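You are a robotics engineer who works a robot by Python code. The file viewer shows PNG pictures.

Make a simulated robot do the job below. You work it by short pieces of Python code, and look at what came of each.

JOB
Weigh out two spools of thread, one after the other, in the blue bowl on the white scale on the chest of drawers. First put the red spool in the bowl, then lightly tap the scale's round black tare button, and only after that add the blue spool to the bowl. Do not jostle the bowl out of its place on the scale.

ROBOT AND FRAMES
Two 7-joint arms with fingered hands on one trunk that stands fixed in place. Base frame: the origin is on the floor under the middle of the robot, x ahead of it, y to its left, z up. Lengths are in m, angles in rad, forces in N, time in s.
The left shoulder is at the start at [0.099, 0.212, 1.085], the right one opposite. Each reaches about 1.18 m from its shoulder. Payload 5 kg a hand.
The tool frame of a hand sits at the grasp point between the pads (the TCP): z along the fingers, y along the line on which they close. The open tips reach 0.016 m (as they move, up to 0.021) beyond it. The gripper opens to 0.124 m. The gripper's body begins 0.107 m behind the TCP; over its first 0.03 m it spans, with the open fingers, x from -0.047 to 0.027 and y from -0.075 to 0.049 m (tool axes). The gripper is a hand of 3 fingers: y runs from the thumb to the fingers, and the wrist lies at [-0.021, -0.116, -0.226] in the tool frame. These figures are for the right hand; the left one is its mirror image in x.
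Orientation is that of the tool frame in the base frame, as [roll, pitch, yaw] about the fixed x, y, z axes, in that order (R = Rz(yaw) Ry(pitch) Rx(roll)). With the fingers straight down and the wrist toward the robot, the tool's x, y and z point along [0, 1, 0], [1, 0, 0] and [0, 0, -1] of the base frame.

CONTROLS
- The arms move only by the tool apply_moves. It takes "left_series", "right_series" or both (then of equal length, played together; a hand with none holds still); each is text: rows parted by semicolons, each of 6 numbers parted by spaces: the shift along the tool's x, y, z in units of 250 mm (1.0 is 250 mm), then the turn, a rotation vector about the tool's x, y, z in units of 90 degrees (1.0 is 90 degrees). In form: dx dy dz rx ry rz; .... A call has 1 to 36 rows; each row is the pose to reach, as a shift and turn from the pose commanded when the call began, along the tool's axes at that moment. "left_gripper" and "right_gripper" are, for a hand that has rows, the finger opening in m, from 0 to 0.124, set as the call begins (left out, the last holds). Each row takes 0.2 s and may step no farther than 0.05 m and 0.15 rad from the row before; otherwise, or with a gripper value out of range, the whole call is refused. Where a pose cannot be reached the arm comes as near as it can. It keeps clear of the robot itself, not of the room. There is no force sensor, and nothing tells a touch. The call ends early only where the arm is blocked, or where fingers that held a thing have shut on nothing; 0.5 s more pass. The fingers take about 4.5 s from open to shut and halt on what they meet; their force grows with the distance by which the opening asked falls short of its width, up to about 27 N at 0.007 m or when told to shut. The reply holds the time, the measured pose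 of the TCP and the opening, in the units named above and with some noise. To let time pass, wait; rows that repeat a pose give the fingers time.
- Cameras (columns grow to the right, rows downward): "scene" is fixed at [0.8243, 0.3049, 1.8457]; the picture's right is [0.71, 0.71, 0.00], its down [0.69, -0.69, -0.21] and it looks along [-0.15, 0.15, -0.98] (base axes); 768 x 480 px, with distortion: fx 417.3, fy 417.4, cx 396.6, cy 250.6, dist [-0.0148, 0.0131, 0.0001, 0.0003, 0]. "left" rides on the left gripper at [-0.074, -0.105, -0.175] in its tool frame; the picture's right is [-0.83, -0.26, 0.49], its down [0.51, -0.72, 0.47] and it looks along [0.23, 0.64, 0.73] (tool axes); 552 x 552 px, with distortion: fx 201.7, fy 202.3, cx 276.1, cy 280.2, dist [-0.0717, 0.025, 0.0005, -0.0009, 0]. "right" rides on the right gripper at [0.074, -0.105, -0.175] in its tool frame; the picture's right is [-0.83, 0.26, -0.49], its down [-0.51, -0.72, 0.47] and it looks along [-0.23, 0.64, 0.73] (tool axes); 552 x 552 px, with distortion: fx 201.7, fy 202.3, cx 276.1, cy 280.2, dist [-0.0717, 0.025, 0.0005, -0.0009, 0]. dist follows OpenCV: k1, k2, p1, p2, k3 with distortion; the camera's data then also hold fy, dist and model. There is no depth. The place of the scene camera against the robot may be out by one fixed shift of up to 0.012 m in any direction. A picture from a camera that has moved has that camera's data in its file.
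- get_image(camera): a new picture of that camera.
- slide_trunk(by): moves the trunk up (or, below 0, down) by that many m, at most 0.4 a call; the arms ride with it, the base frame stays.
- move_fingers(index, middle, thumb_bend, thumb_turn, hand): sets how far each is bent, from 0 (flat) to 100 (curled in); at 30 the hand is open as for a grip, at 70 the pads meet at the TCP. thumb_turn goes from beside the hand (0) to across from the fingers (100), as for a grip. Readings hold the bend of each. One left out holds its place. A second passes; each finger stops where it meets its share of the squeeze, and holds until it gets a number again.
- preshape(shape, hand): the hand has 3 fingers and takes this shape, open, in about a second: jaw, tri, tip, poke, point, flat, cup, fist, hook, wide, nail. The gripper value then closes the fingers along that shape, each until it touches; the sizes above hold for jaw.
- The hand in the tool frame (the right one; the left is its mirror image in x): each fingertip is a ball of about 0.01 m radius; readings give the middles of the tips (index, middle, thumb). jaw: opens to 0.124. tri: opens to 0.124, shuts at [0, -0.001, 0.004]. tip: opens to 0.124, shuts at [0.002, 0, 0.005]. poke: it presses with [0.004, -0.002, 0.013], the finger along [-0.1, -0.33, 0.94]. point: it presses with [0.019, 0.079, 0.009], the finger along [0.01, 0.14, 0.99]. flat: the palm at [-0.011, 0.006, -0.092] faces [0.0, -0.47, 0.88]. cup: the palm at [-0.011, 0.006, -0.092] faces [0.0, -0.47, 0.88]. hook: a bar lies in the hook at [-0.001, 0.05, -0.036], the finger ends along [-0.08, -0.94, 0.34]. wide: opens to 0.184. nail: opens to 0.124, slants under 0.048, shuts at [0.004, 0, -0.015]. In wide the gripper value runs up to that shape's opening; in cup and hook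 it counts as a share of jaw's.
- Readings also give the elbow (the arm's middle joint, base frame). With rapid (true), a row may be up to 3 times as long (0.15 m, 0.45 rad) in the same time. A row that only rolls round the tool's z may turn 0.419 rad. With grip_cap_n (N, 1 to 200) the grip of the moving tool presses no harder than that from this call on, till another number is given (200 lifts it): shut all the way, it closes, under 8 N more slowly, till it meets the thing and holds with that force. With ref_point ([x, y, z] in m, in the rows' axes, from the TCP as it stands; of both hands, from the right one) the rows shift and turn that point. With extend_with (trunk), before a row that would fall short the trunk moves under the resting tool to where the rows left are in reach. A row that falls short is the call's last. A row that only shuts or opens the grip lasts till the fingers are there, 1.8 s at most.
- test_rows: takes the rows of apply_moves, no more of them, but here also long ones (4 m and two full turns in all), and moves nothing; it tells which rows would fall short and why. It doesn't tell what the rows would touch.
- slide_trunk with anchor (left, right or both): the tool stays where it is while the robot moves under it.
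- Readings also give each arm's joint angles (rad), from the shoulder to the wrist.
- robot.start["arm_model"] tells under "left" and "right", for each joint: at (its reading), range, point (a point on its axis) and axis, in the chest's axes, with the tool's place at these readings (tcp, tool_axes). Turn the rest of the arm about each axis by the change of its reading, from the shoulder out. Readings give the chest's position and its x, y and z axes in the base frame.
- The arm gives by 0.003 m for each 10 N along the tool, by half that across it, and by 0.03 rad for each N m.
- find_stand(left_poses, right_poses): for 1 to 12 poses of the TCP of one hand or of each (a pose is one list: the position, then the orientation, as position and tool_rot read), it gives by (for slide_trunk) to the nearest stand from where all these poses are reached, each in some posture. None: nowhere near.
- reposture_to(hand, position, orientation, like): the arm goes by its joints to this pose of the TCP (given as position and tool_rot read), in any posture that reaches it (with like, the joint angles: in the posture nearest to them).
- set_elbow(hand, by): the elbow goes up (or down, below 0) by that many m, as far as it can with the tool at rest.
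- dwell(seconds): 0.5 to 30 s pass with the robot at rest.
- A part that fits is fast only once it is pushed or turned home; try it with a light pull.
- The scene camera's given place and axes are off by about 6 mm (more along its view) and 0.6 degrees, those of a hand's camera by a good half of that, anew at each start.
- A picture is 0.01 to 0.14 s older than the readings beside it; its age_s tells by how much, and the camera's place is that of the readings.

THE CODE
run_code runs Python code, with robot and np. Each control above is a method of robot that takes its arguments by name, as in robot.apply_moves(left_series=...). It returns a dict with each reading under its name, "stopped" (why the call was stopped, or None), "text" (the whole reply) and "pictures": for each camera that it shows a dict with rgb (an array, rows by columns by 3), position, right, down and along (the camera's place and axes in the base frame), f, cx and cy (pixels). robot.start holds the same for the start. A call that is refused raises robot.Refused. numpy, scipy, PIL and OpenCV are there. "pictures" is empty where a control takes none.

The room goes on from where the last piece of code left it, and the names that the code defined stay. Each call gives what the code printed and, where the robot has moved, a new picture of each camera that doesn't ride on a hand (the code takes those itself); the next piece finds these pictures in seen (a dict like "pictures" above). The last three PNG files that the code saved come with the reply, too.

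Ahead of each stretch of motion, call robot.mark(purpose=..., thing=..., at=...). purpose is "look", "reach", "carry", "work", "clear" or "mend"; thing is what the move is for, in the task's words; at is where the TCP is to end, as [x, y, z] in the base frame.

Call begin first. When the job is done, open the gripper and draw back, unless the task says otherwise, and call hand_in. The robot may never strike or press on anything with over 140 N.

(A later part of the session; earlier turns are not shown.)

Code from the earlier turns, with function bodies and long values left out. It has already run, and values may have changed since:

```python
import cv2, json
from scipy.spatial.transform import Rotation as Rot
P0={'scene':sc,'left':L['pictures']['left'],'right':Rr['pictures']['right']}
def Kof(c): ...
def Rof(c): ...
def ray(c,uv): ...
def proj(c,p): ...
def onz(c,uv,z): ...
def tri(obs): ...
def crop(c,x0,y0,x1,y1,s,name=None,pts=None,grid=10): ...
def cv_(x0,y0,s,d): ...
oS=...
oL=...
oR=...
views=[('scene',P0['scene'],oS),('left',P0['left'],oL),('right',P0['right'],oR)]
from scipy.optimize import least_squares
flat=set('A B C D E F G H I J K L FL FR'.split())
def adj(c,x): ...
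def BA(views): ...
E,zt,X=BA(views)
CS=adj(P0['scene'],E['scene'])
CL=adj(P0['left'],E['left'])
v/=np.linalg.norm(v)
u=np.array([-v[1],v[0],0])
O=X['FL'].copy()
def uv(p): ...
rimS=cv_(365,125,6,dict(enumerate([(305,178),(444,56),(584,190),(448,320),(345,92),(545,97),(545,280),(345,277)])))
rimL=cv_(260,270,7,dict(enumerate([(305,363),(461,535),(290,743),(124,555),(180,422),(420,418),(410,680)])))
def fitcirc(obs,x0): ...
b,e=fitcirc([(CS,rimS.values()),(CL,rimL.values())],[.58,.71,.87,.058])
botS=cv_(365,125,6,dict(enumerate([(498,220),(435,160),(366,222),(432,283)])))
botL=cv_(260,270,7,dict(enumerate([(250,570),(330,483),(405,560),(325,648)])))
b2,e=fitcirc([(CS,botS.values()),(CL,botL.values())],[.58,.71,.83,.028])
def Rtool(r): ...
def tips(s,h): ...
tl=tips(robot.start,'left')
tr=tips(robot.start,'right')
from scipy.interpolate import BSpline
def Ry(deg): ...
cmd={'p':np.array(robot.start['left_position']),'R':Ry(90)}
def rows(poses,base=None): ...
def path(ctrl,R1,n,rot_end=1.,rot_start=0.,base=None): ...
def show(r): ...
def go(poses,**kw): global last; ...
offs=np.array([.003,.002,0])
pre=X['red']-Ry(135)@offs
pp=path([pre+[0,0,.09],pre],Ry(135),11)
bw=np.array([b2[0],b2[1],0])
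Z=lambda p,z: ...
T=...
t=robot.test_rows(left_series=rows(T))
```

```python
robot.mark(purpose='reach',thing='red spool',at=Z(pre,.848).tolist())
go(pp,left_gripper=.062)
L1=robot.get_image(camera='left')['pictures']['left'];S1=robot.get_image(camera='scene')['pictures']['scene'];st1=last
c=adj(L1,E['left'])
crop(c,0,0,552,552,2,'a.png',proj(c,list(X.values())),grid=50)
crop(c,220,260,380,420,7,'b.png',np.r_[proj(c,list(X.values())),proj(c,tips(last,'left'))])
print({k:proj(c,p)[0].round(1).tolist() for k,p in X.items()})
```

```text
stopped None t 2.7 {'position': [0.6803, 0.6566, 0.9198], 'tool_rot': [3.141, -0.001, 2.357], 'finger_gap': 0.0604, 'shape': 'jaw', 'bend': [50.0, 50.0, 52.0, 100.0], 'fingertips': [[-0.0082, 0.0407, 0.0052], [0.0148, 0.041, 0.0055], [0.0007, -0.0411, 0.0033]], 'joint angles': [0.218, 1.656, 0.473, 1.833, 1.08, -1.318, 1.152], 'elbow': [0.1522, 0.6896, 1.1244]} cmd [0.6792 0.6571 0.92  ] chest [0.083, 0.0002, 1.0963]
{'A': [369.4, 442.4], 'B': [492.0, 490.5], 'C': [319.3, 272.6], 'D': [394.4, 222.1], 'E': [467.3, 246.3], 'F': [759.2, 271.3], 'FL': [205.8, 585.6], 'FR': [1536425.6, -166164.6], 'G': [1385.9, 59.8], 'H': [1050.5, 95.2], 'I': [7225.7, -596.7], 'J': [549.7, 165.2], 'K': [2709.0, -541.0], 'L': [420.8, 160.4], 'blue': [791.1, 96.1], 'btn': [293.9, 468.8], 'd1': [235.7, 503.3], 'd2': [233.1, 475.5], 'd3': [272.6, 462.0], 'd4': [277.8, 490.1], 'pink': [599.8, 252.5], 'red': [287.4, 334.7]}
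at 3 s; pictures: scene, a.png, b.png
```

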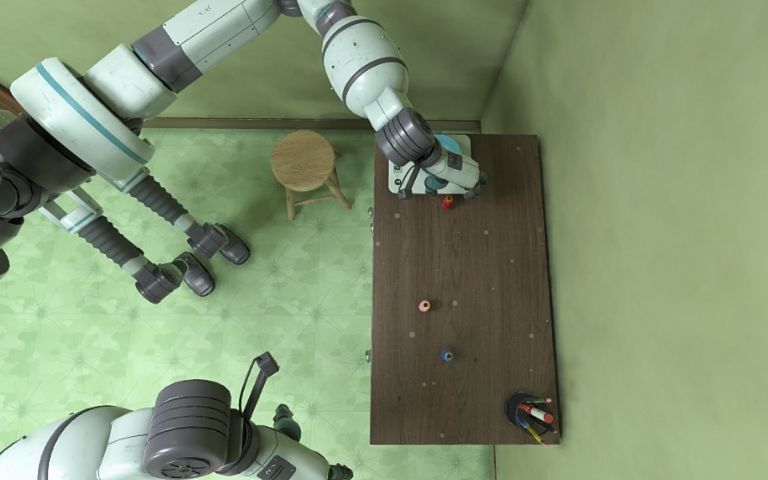

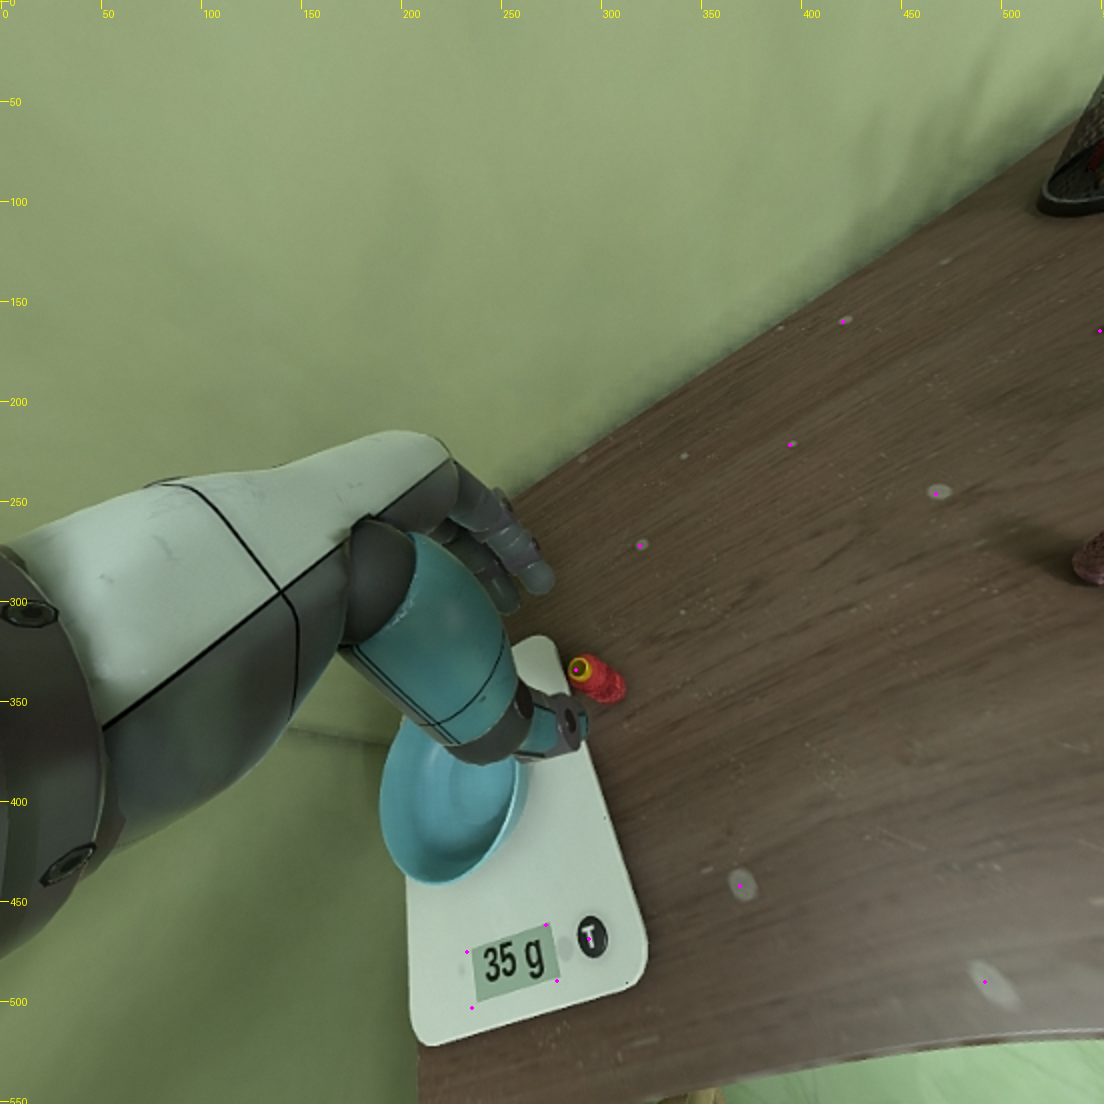

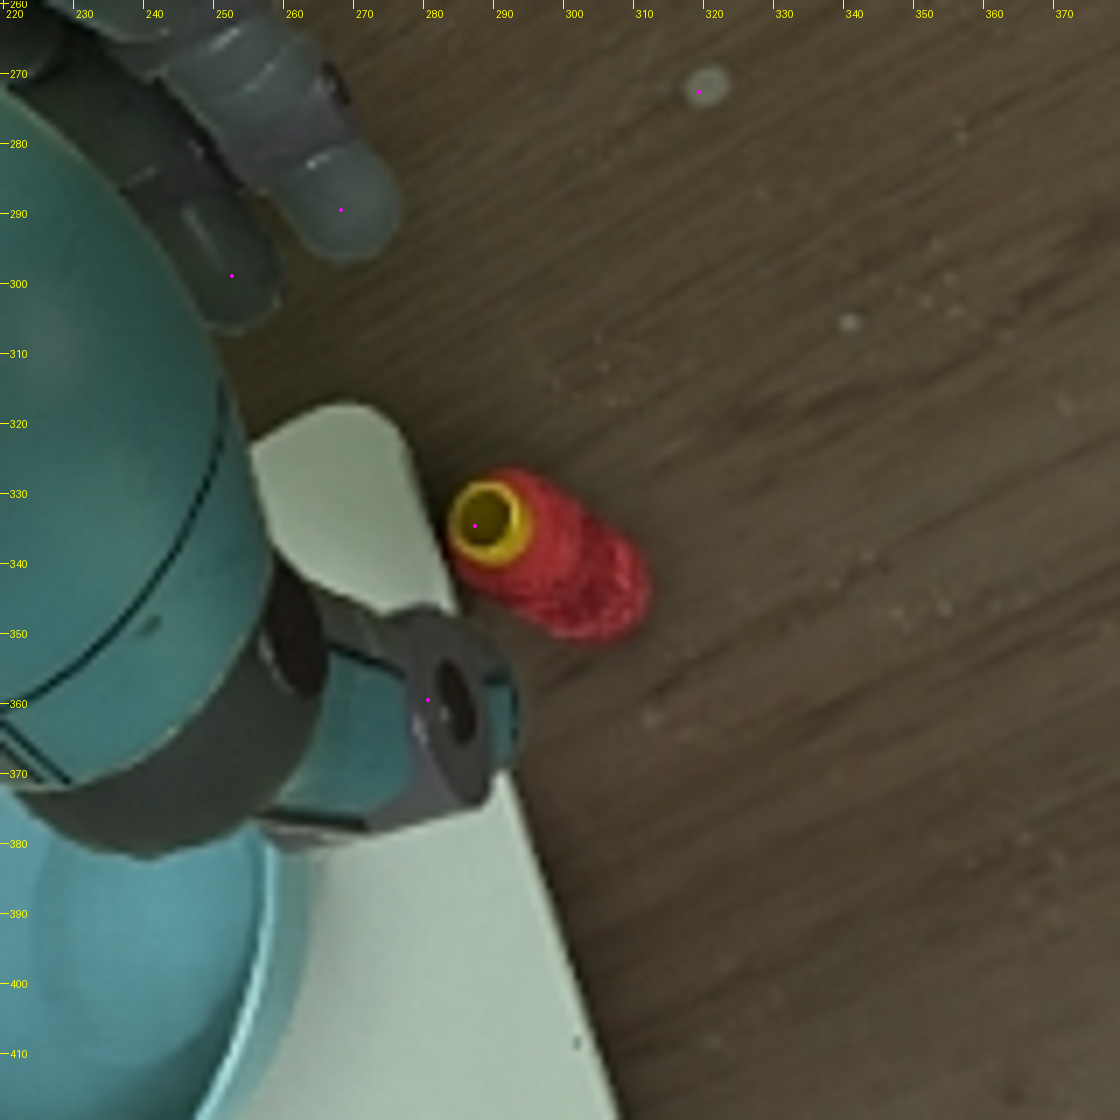

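```python
def blob(c,p,r=6,sign=1):
    g=cv2.GaussianBlur(c['rgb'][...,1].astype(np.float32),(0,0),.7)*sign
    x,y=int(round(p[0])),int(round(p[1]));w=g[y-r:y+r+1,x-r:x+r+1]
    bg=np.median(np.r_[w[0],w[-1],w[:,0],w[:,-1]]);pk=w[r-3:r+4,r-3:r+4].max()
    m=np.clip((w-bg)/(pk-bg)-.35,0,.3);yy,xx=np.mgrid[y-r:y+r+1,x-r:x+r+1]
    return (float((m*xx).sum()/m.sum()),float((m*yy).sum()/m.sum()))
o1={k:blob(L1,p,r) for k,(p,r) in dict(A=((371,442),11),C=((320.5,272),6),D=((395.5,221.5),5),E=((469,245.5),9),L=((422.5,159.5),5)).items()}
print(o1)
crop(L1,180,350,340,530,6,'a.png')
```

```text
{'A': (370.99743566519214, 442.0236100752363), 'C': (320.5807800641268, 271.86164921137396), 'D': (395.79951986790365, 221.30994332549622), 'E': (469.2385000252313, 245.3331356139299), 'L': (422.3374864295874, 159.55987278971932)}
at 3 s; pictures: a.png
```

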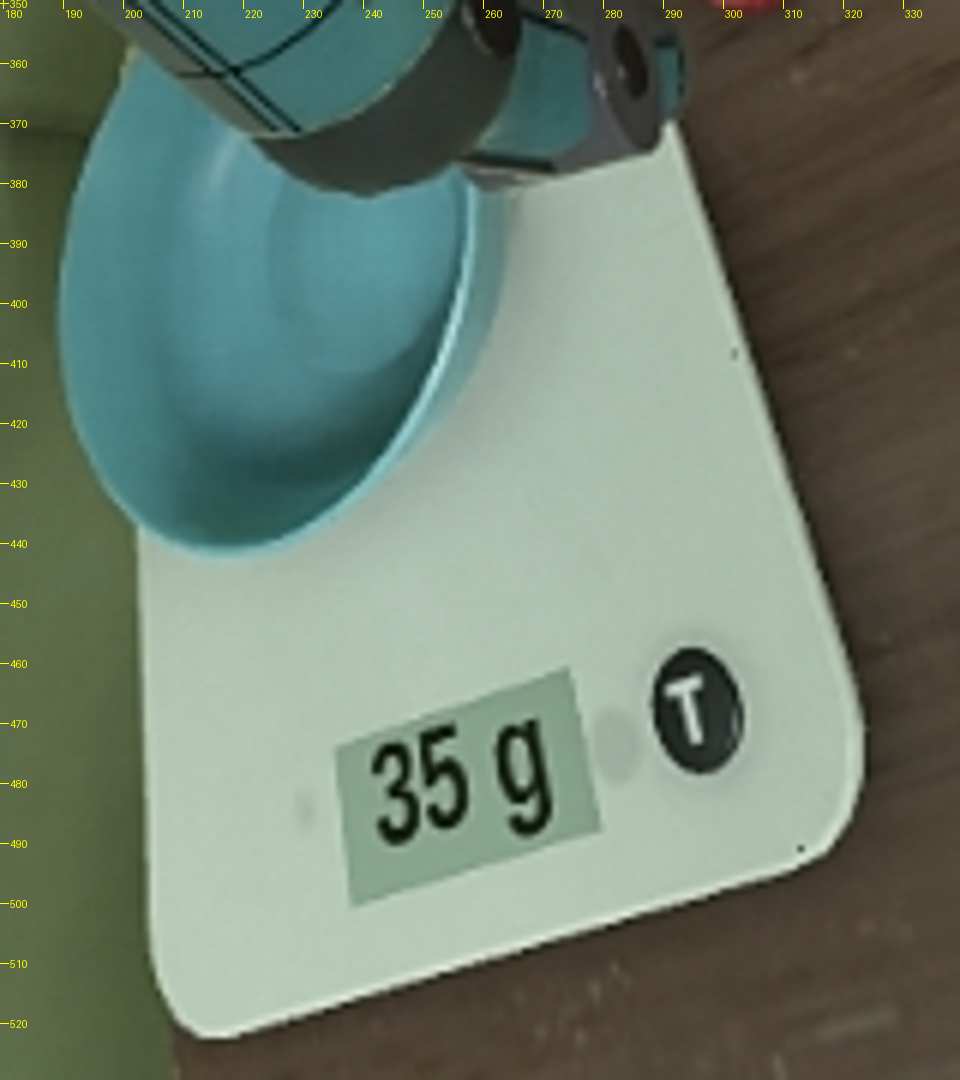

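```python
o1.update(cv_(180,350,6,dict(btn=(697,710),d1=(351,909),d2=(334,747),d3=(569,666),d4=(602,831))))
o1.update(cv_(220,260,7,dict(red=(487,518))))
views.append(('left',L1,o1))
E,zt,X=BA(views)
CS=adj(P0['scene'],E['scene']);CL=adj(P0['left'],E['left']);CR=adj(P0['right'],E['right']);C1=adj(L1,E['left'])
rim1=cv_(180,350,6,dict(enumerate([(58,310),(225,562),(479,215),(100,130),(100,480),(400,440)])))
bot1=cv_(180,350,6,dict(enumerate([(265,260),(350,373),(285,335)])))
b,e=fitcirc([(CS,rimS.values()),(CL,rimL.values()),(C1,rim1.values())],[.58,.71,.87,.058]);print('rim',b,e)
b2,e=fitcirc([(CS,botS.values()),(CL,botL.values()),(C1,bot1.values())],[.58,.71,.83,.028]);print('bot',b2,e)
def circ(p,z,r,n=24): a=np.linspace(0,2*np.pi,n,endpoint=False); return np.c_[p[0]+r*np.cos(a),p[1]+r*np.sin(a),np.full(n,z)]
print(proj(C1,tips(st1,'left')))
pts=np.r_[circ(X['red'],X['red'][2],.007),circ(X['red'],X['red'][2]-.014,.013),circ(X['red'],zt+.014,.013),circ(X['red'],zt,.007)]
crop(C1,270,315,325,365,18,'a.png',proj(C1,pts))
pts=np.r_[circ(X['blue'],X['blue'][2],.007),circ(X['blue'],X['blue'][2]-.014,.013),circ(X['blue'],zt+.014,.013),circ(X['blue'],zt,.007)]
crop(CL,340,180,380,240,18,'b.png',proj(CL,pts))
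```

```text
cost 13.846748202861242 190 z 0.8032313354871402 0.0028939543205702347
scene [ 0.009   0.0033 -0.002   0.0089  0.0125 -0.0107]
left [ 0.0013  0.0008  0.004  -0.0004  0.0087  0.0009]
right [ 0.0013 -0.0016 -0.003   0.0002 -0.0008  0.0019]
FL [0.3967 0.674  0.8031] [0.0014 0.0015 0.0029]
FR [0.9604 0.116  0.8031] [0.0026 0.0026 0.0029]
blue [0.9442 0.3863 0.8651] [0.0021 0.0018 0.003 ]
btn [0.5492 0.613  0.8223] [0.0013 0.0012 0.003 ]
d1 [0.4808 0.6643 0.8217] [0.0013 0.0013 0.0029]
d2 [0.4981 0.6811 0.8224] [0.0013 0.0012 0.0029]
d3 [0.5398 0.6395 0.8215] [0.0013 0.0012 0.0029]
d4 [0.5234 0.622  0.823 ] [0.0013 0.0012 0.0029]
pink [0.8251 0.431  0.864 ] [0.0017 0.0016 0.0029]
red [0.6811 0.6613 0.8653] [0.0012 0.0013 0.003 ]
rim [0.58389607 0.72535962 0.86526558 0.05991865] 0.0016409404268835637
bot [0.58379508 0.72444665 0.82970356 0.02853548] 0.0011680070454211343
[[268.79911534 290.00797295]
 [253.08638732 299.45410317]
 [281.52849661 360.56534137]]
at 3 s; pictures: a.png, b.png
```

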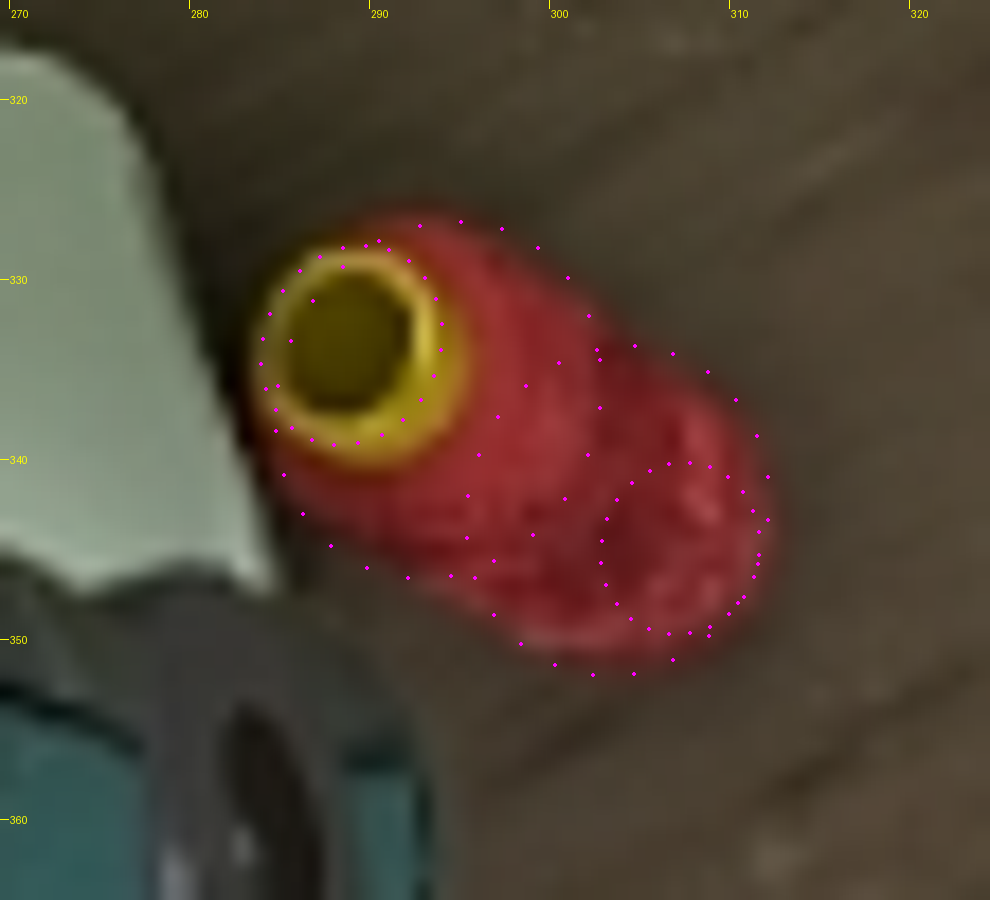

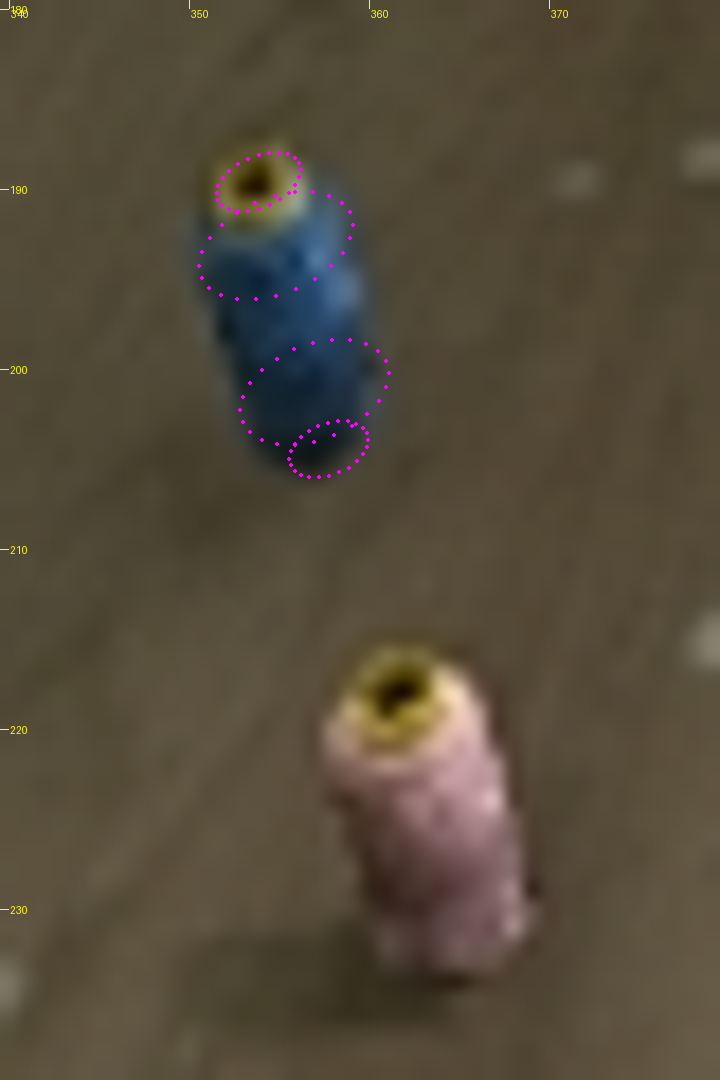

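```python
bias=np.array([.0008,-.0004,0])
g=Z(X['red']-Ry(135)@offs-bias,.8455)
robot.mark(purpose='reach',thing='red spool',at=g.tolist())
go(path([g],Ry(135),6),left_gripper=.046)
L2=robot.get_image(camera='left')['pictures']['left'];st2=last
C2=adj(L2,E['left'])
print(tips(last,'left')-X['red'], np.linalg.norm((tips(last,'left')-X['red'])[:,:2],axis=1))
crop(C2,220,260,340,380,9,'a.png',np.r_[proj(C2,circ(X['red'],X['red'][2],.007)),proj(C2,tips(last,'left'))])
crop(C2,0,0,552,552,2,'b.png',proj(C2,list(X.values())),grid=50)
```

```text
stopped None t 4.3 {'position': [0.6818, 0.6572, 0.8449], 'tool_rot': [3.141, -0.003, 2.357], 'finger_gap': 0.043, 'shape': 'jaw', 'bend': [55.0, 56.0, 56.0, 100.0], 'fingertips': [[-0.0081, 0.0321, 0.0056], [0.0156, 0.0324, 0.0051], [0.0001, -0.0322, 0.0041]], 'joint angles': [0.133, 1.662, 0.405, 1.836, 1.011, -1.194, 1.241], 'elbow': [0.1564, 0.687, 1.1198]} cmd [0.681  0.6582 0.8455] chest [0.0829, 0.0004, 1.0963]
[[ 0.02910351  0.01286655 -0.02602281]
 [ 0.01254448  0.02982243 -0.02545154]
 [-0.02212725 -0.02684717 -0.02453633]] [0.03182079 0.03235338 0.0347906 ]
at 4 s; pictures: scene, a.png, b.png
```

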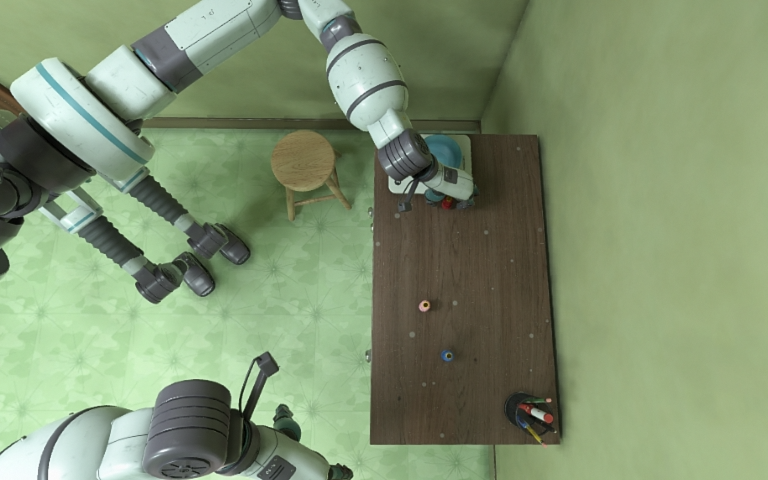

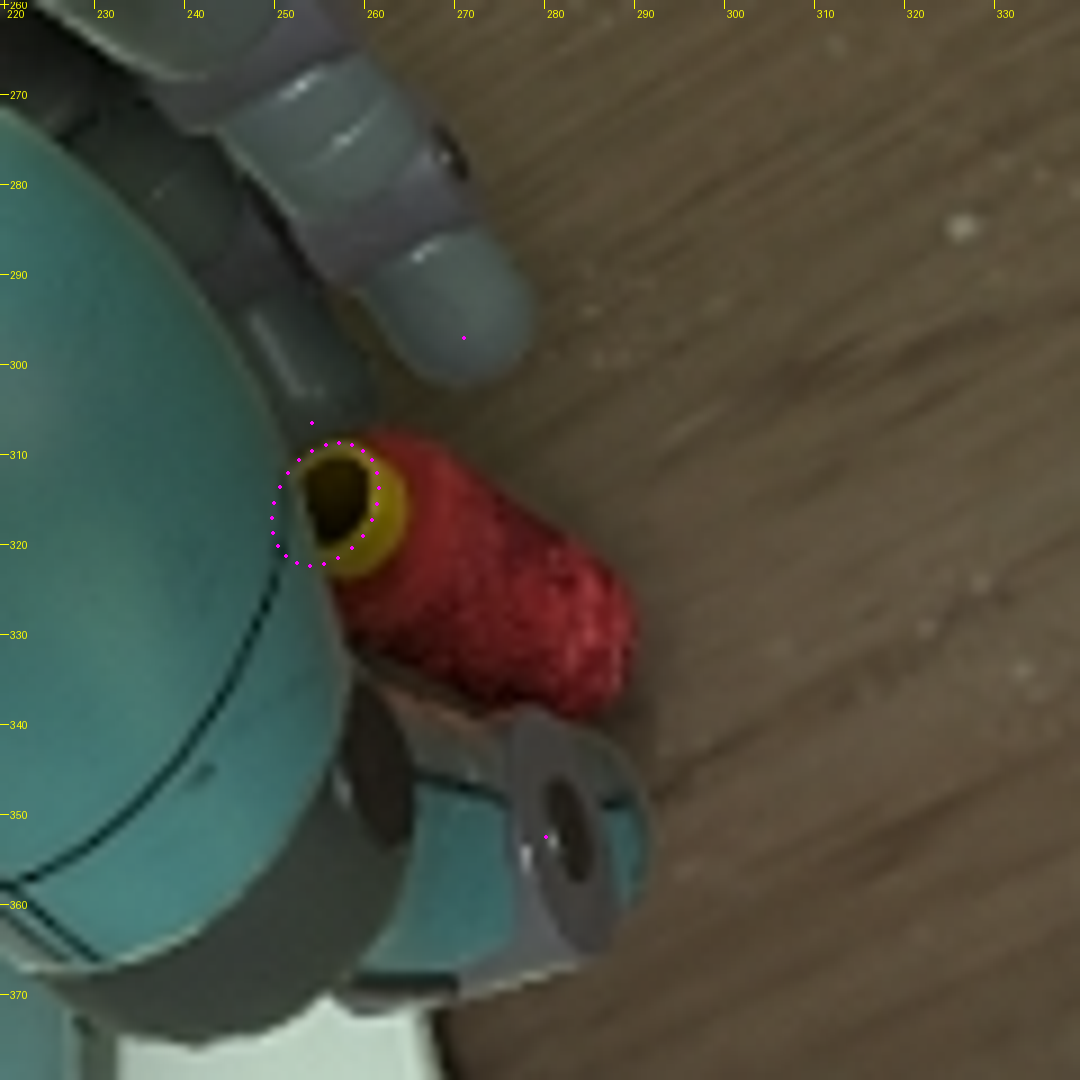

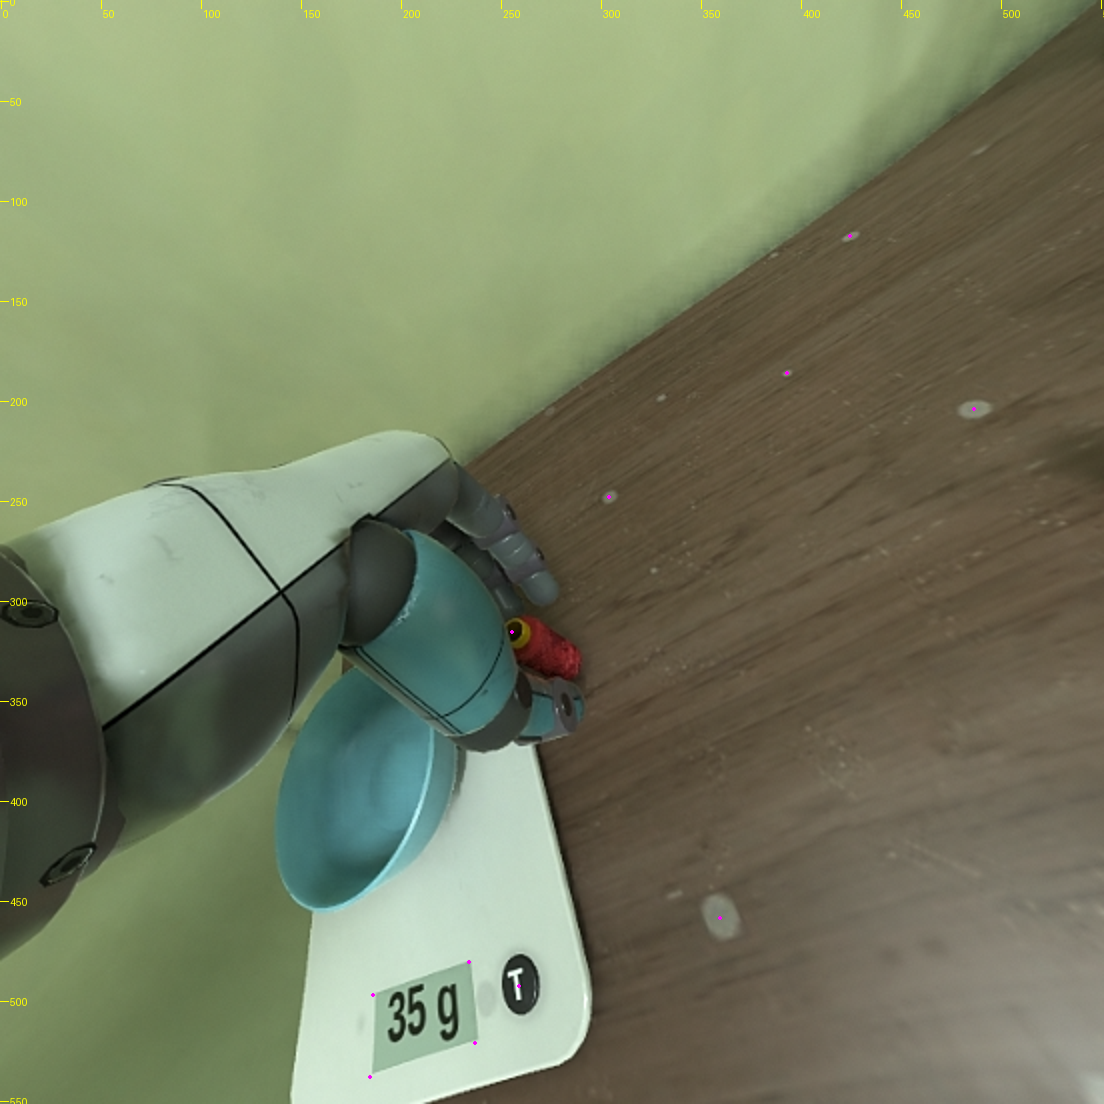

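```python
hold=lambda n:[(cmd['p'],cmd['R'])]*n
go(hold(1),left_gripper=0.0,grip_cap_n=7)
L3=robot.get_image(camera='left')['pictures']['left'];st3=last
C3=adj(L3,E['left'])
print(tips(last,'left')-X['red'], np.linalg.norm((tips(last,'left')-X['red'])[:,:2],axis=1))
crop(C3,220,260,340,380,9,'a.png',np.r_[proj(C3,circ(X['red'],X['red'][2],.007)),proj(C3,tips(last,'left'))])
```

```text
stopped None t 6.1 {'position': [0.6817, 0.6571, 0.8449], 'tool_rot': [3.141, -0.001, 2.357], 'finger_gap': 0.011, 'shape': 'jaw', 'bend': [69.0, 65.0, 66.0, 100.0], 'fingertips': [[-0.0093, 0.0122, 0.0046], [0.0163, 0.0179, 0.0044], [0.0001, -0.0177, 0.0041]], 'joint angles': [0.133, 1.66, 0.405, 1.836, 1.012, -1.194, 1.239], 'elbow': [0.1556, 0.6892, 1.1162]} cmd [0.681  0.6582 0.8455] chest [0.0829, 0.0004, 1.0963]
[[ 0.01580084 -0.00217308 -0.02501963]
 [ 0.00171166  0.01994779 -0.02479065]
 [-0.01197663 -0.0166917  -0.02452795]] [0.01594957 0.02002109 0.02054391]
at 6 s; pictures: scene, a.png
```

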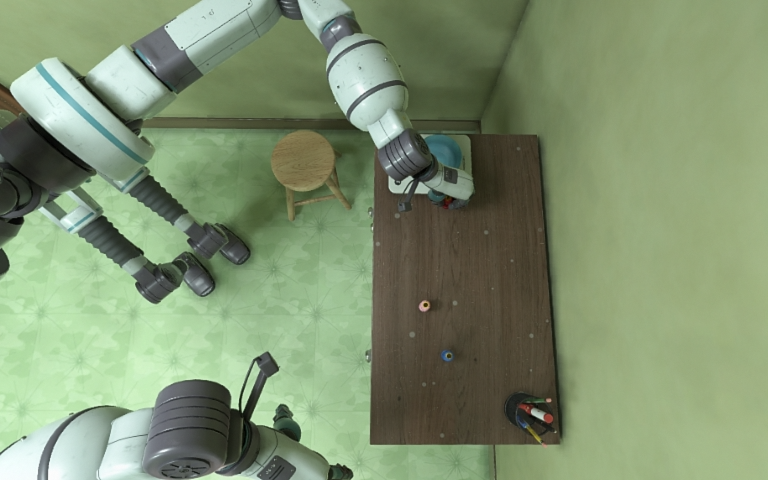

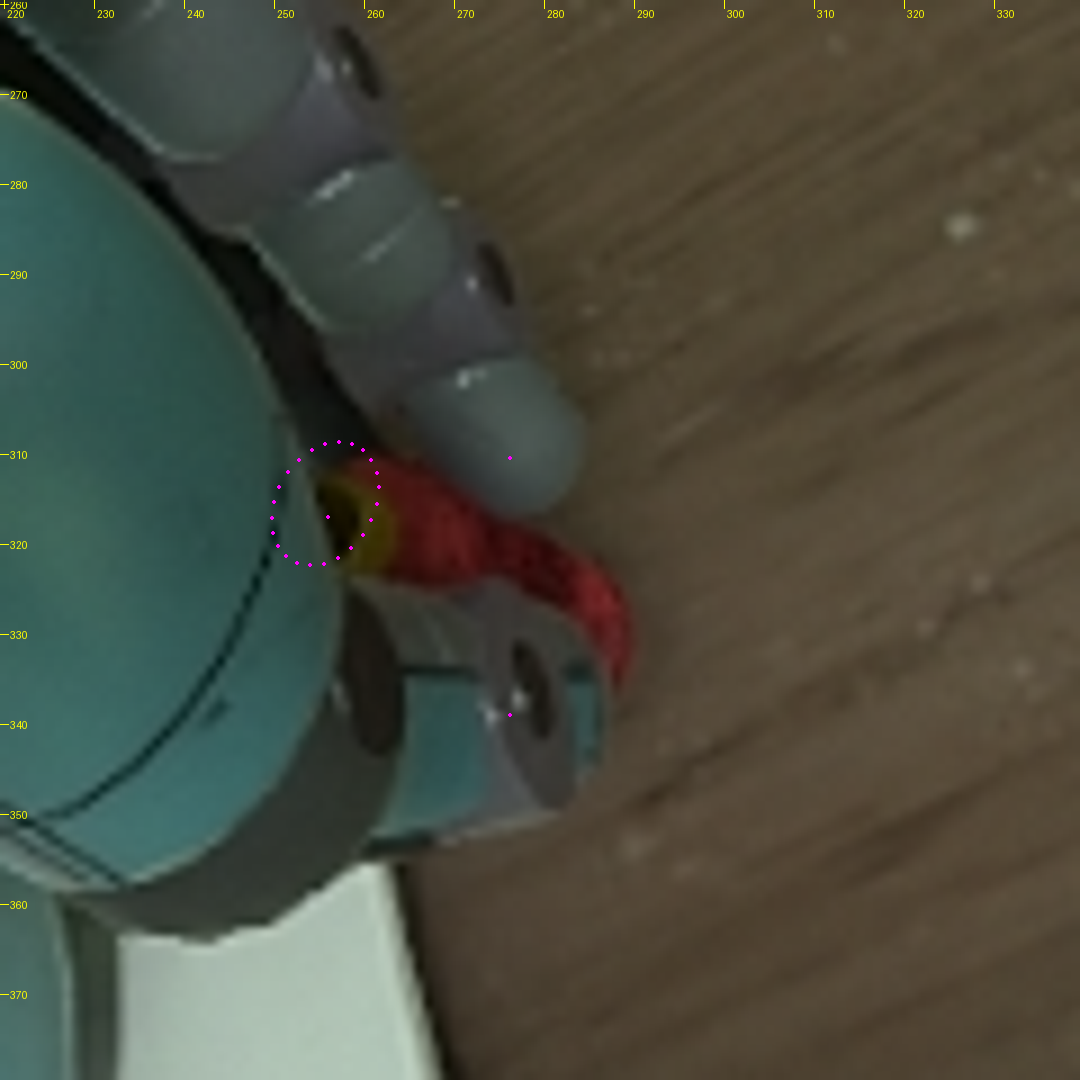

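```python
bc=np.array([.5838,.7250,0]);sdir=Ry(135)@np.array([np.cos(np.radians(-20)),np.sin(np.radians(-20)),0])
inh=np.array([.004,.002,0])
redT=bc+.016*sdir
pl=redT-Ry(135)@inh-np.array([.0007,-.001,0])
print(redT,pl)
robot.mark(purpose='carry',thing='red spool',at=Z(pl,.872).tolist())
pp=path([Z(g,.90),Z(g,.945),Z(pl,.945),Z(pl,.884)],Ry(135),16)
for p,_ in pp: print((p).round(3), 'r from bowl',round(np.linalg.norm((p+Ry(135)@inh-bc)[:2]),3),'base z',round(p[2]-.0423,3))
go(pp)
L4=robot.get_image(camera='left')['pictures']['left'];st4=last
C4=adj(L4,E['left'])
crop(C4,220,260,350,400,8,'a.png',np.r_[proj(C4,circ(bc,b2[2],b2[3])),proj(C4,circ(bc,b[2],b[3])),proj(C4,tips(last,'left'))])
crop(C4,0,0,552,552,2,'b.png',proj(C4,list(X.values())),grid=50)
```

```text
[ 5.69299075e-01  7.31761892e-01 -6.70166198e-19] [ 5.70013289e-01  7.28519252e-01 -9.15095558e-19]
[0.681 0.658 0.848] r from bowl 0.114 base z 0.806
[0.681 0.658 0.855] r from bowl 0.114 base z 0.813
[0.681 0.658 0.867] r from bowl 0.114 base z 0.825
[0.681 0.658 0.883] r from bowl 0.114 base z 0.841
[0.681 0.658 0.902] r from bowl 0.114 base z 0.86
[0.681 0.658 0.924] r from bowl 0.114 base z 0.882
[0.667 0.667 0.939] r from bowl 0.098 base z 0.897
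[0.646 0.68  0.944] r from bowl 0.073 base z 0.902
[0.625 0.694 0.945] r from bowl 0.048 base z 0.903
[0.605 0.706 0.942] r from bowl 0.025 base z 0.9
[0.588 0.717 0.934] r from bowl 0.005 base z 0.892
[0.577 0.724 0.92 ] r from bowl 0.009 base z 0.878
[0.572 0.727 0.905] r from bowl 0.015 base z 0.863
[0.57  0.728 0.894] r from bowl 0.017 base z 0.851
[0.57  0.729 0.886] r from bowl 0.017 base z 0.844
[0.57  0.729 0.884] r from bowl 0.017 base z 0.842
stopped None t 9.6 {'position': [0.5704, 0.7289, 0.8826], 'tool_rot': [3.141, -0.001, 2.357], 'finger_gap': 0.0102, 'shape': 'jaw', 'bend': [69.0, 65.0, 66.0, 100.0], 'fingertips': [[-0.0092, 0.0108, 0.005], [0.0163, 0.0179, 0.0044], [0.0001, -0.0177, 0.0041]], 'joint angles': [0.264, 1.19, 0.742, 1.923, 0.85, -1.559, 0.773], 'elbow': [0.0696, 0.6657, 0.9326]} cmd [0.57   0.7285 0.884 ] chest [0.083, 0.0005, 1.0964]
at 10 s; pictures: scene, a.png, b.png
```

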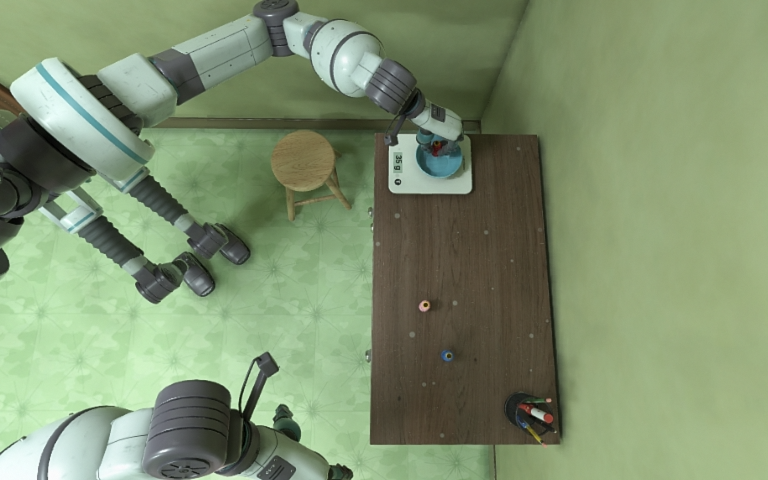

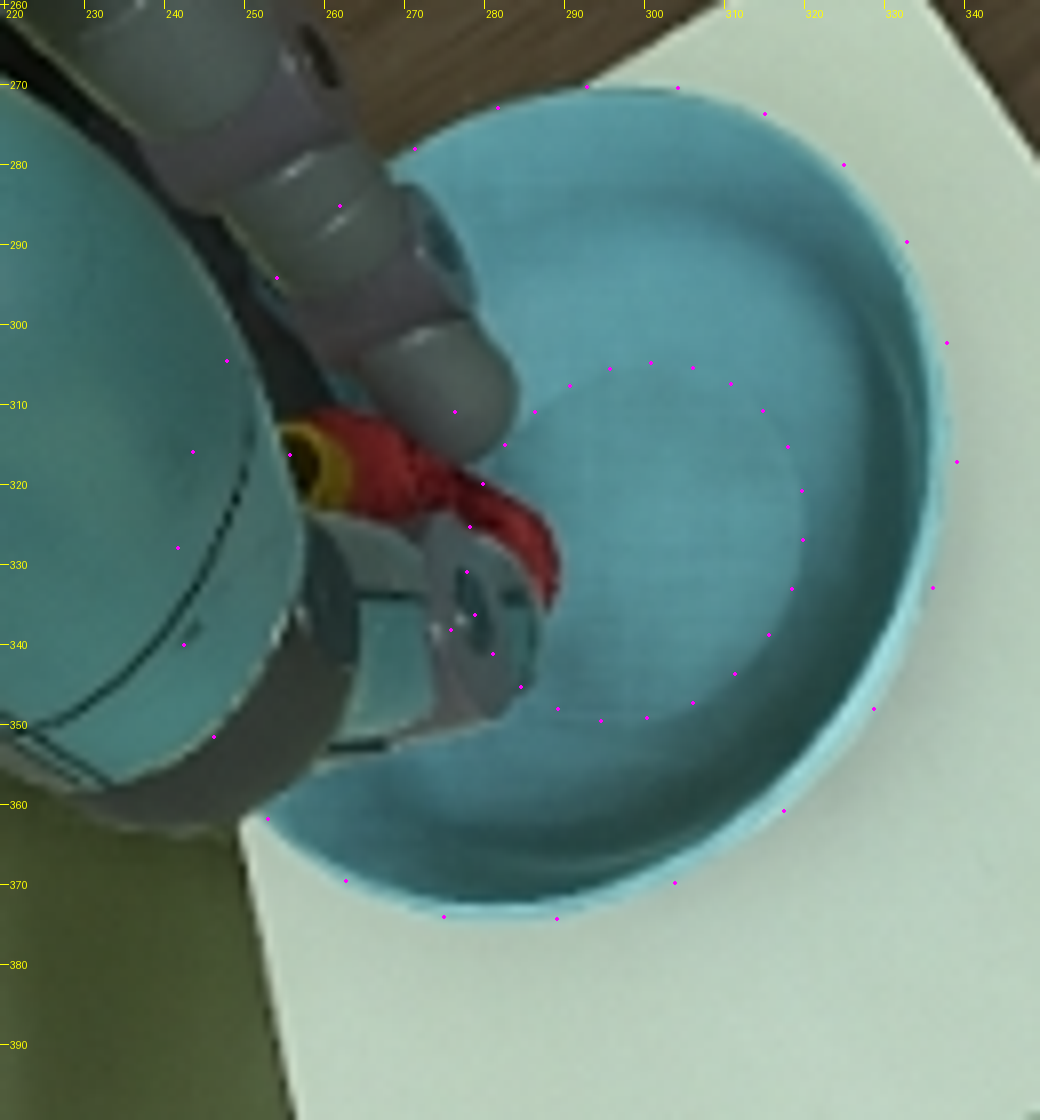

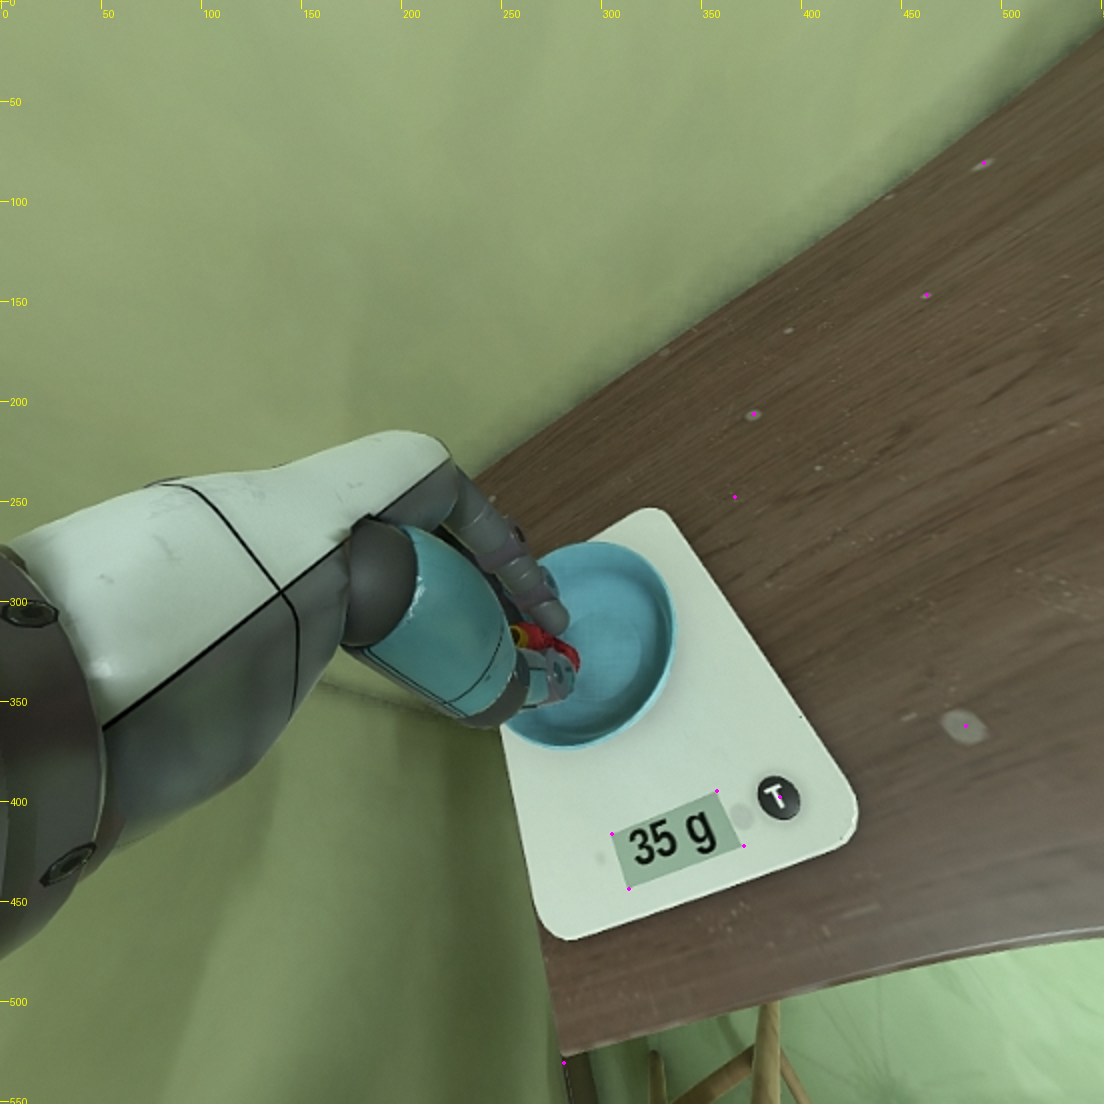

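```python
crop(L2,170,465,290,545,9,'a.png')
crop(L4,295,375,415,455,9,'b.png')
ims=[robot.get_image(camera='left')['pictures']['left'] for _ in range(4)]
print([i['position'] for i in ims],L4['position'])
m=np.mean([i['rgb'].astype(float) for i in ims],0)
gq=np.clip((m[...,1]-m[325,305,1])*7+170,0,255).astype(np.uint8)
crop({'rgb':np.stack([gq]*3,-1)},265,290,335,365,12,'c.png')
```

```text
[array([0.5486, 0.6005, 1.0584]), array([0.5486, 0.6005, 1.0584]), array([0.5486, 0.6005, 1.0584]), array([0.5486, 0.6005, 1.0584])] [0.5486 0.6005 1.0584]
at 10 s; pictures: a.png, b.png, c.png
```

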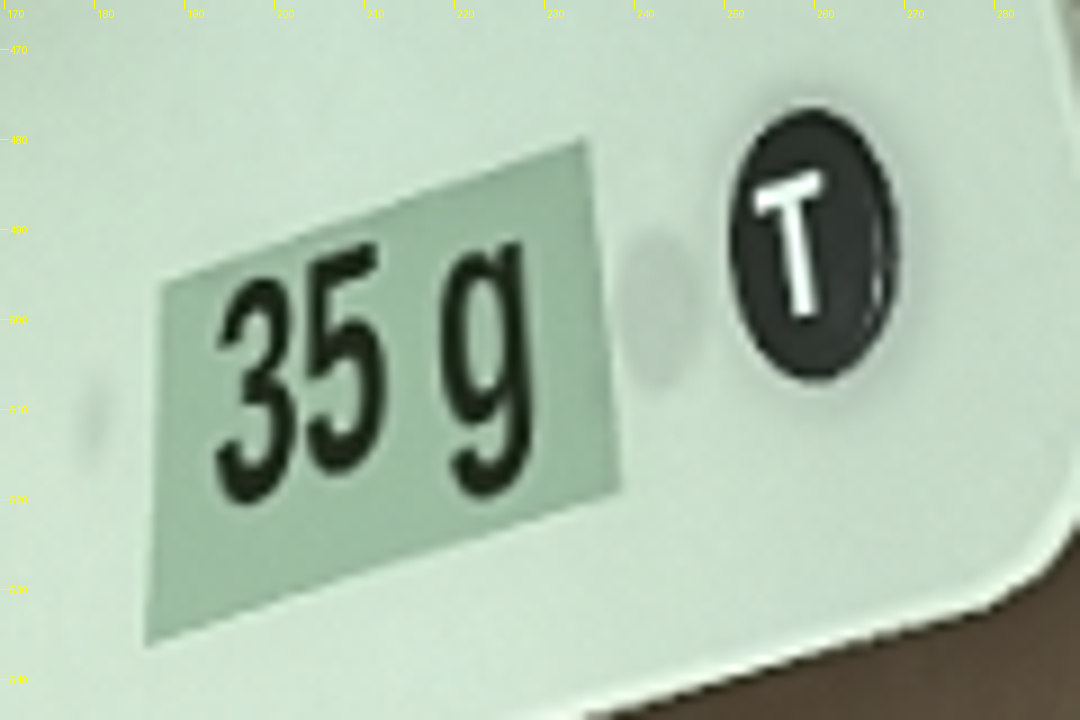

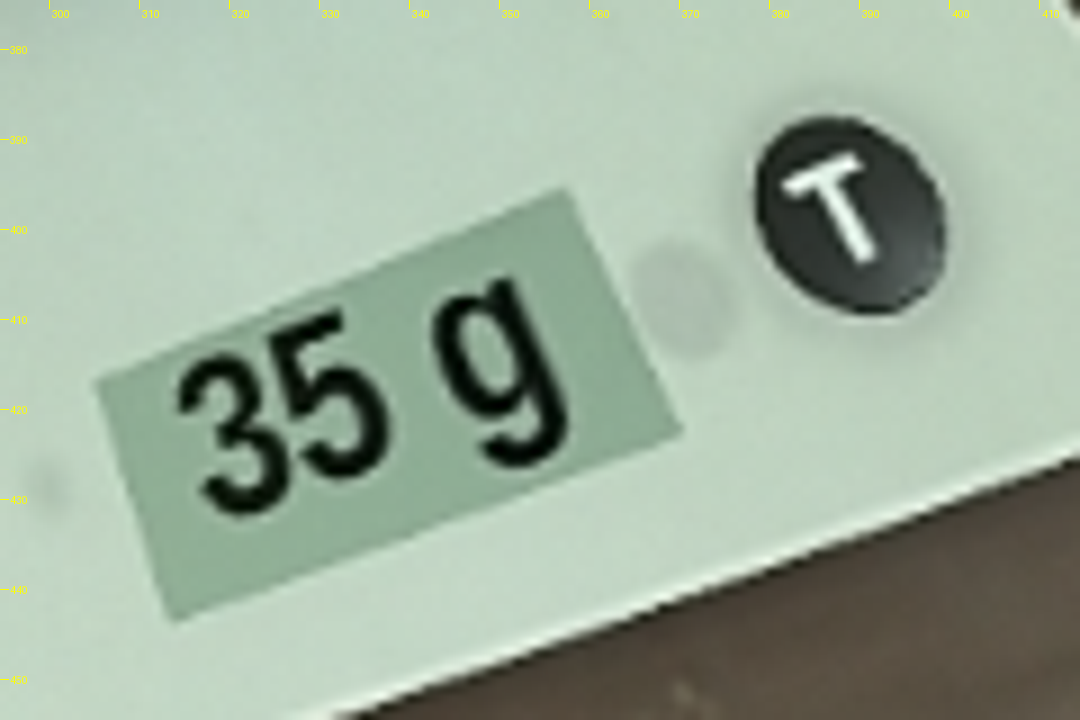

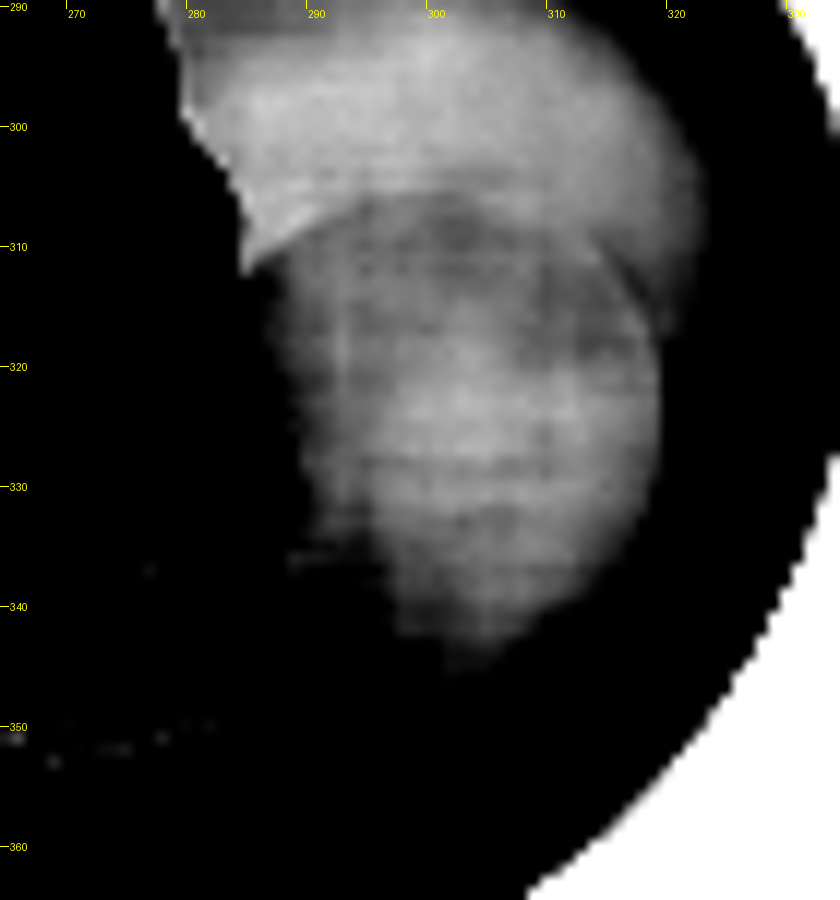

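```python
o2={k:blob(L2,proj(C2,X[k])[0],r) for k,r in dict(A=15,C=7,D=5,E=12,L=7).items()}
o2.update(cv_(170,465,9,dict(btn=(813,245),d1=(144,649),d2=(162,285),d3=(586,138),d4=(623,491),Tb=(803,312),Tt=(789,193))))
o4={k:blob(L4,proj(C4,X[k])[0],r) for k,r in dict(A=15,C=7,D=5,L=8).items()}
o4.update(cv_(295,375,9,dict(btn=(850,216),d1=(171,626),d2=(93,383),d3=(565,185),d4=(685,434),Tb=(865,256),Tt=(823,176))))
o1.update(cv_(180,350,6,dict(Tb=(694,740),Tt=(684,690))))
views+= [('left',L2,o2),('left',L4,o4)]
E,zt,X=BA(views)
def upd():
    global CS,CL,CR,C1,C2,C4
    CS=adj(P0['scene'],E['scene']);CL=adj(P0['left'],E['left']);CR=adj(P0['right'],E['right']);C1=adj(L1,E['left']);C2=adj(L2,E['left']);C4=adj(L4,E['left'])
upd()
bot4=[(286,311),(292,307.3),(300,305.5),(314.5,310.5),(319.6,322),(318.5,332),(296,350)]
rim4=cv_(220,260,8,dict(enumerate([(625,86),(949,430),(510,922),(400,153),(835,170),(800,785),(280,838)])))
b,e=fitcirc([(CS,rimS.values()),(CL,rimL.values()),(C1,rim1.values()),(C4,rim4.values())],[.58,.71,.87,.058]);print('rim',b,e)
b2,e=fitcirc([(CS,botS.values()),(CL,botL.values()),(C1,bot1.values()),(C4,bot4)],[.58,.71,.83,.028]);print('bot',b2,e, b2[2]-zt)
s=least_squares(lambda x:[np.linalg.norm(onz(c,p,x[0])[:2]-b[:2])-x[1] for c,ps in [(C1,bot1.values()),(C4,bot4)] for p in ps],[.83,.028]);print(s.x,s.x[0]-zt)
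```

```text
cost 19.352885408611225 252 z 0.8021717216223697 0.0025811494731737203
scene [ 0.0092  0.0043 -0.0039  0.0089  0.0117 -0.0102]
left [ 0.002   0.0011  0.0034 -0.      0.0086  0.0008]
right [ 0.0024 -0.0011 -0.0028 -0.      0.0001  0.0019]
FL [0.3961 0.6736 0.8021] [0.0012 0.0013 0.0026]
FR [0.9611 0.1141 0.802 ] [0.0023 0.0023 0.0026]
Tb [0.5458 0.6102 0.8236] [0.0011 0.0011 0.0026]
Tt [0.5513 0.6154 0.8232] [0.0011 0.0011 0.0026]
blue [0.945  0.3851 0.8642] [0.0018 0.0016 0.0028]
btn [0.5488 0.6124 0.8212] [0.0011 0.0011 0.0026]
d1 [0.4805 0.664  0.8209] [0.0012 0.0011 0.0026]
d2 [0.4973 0.6811 0.8205] [0.0011 0.0011 0.0027]
d3 [0.5397 0.6389 0.8208] [0.0011 0.0011 0.0026]
d4 [0.5229 0.6218 0.8208] [0.0011 0.0011 0.0026]
pink [0.8255 0.43   0.863 ] [0.0015 0.0014 0.0027]
red [0.6813 0.6609 0.8642] [0.0012 0.0012 0.0029]
rim [0.58364649 0.72520637 0.86446817 0.06008248] 0.0019216342555763086
bot [0.58355861 0.72430146 0.82894754 0.02856699] 0.001234782196919474 0.02677581441761978
[0.82786842 0.02874543] 0.02569670326119844
at 10 s; pictures: none, as the robot has not moved
```

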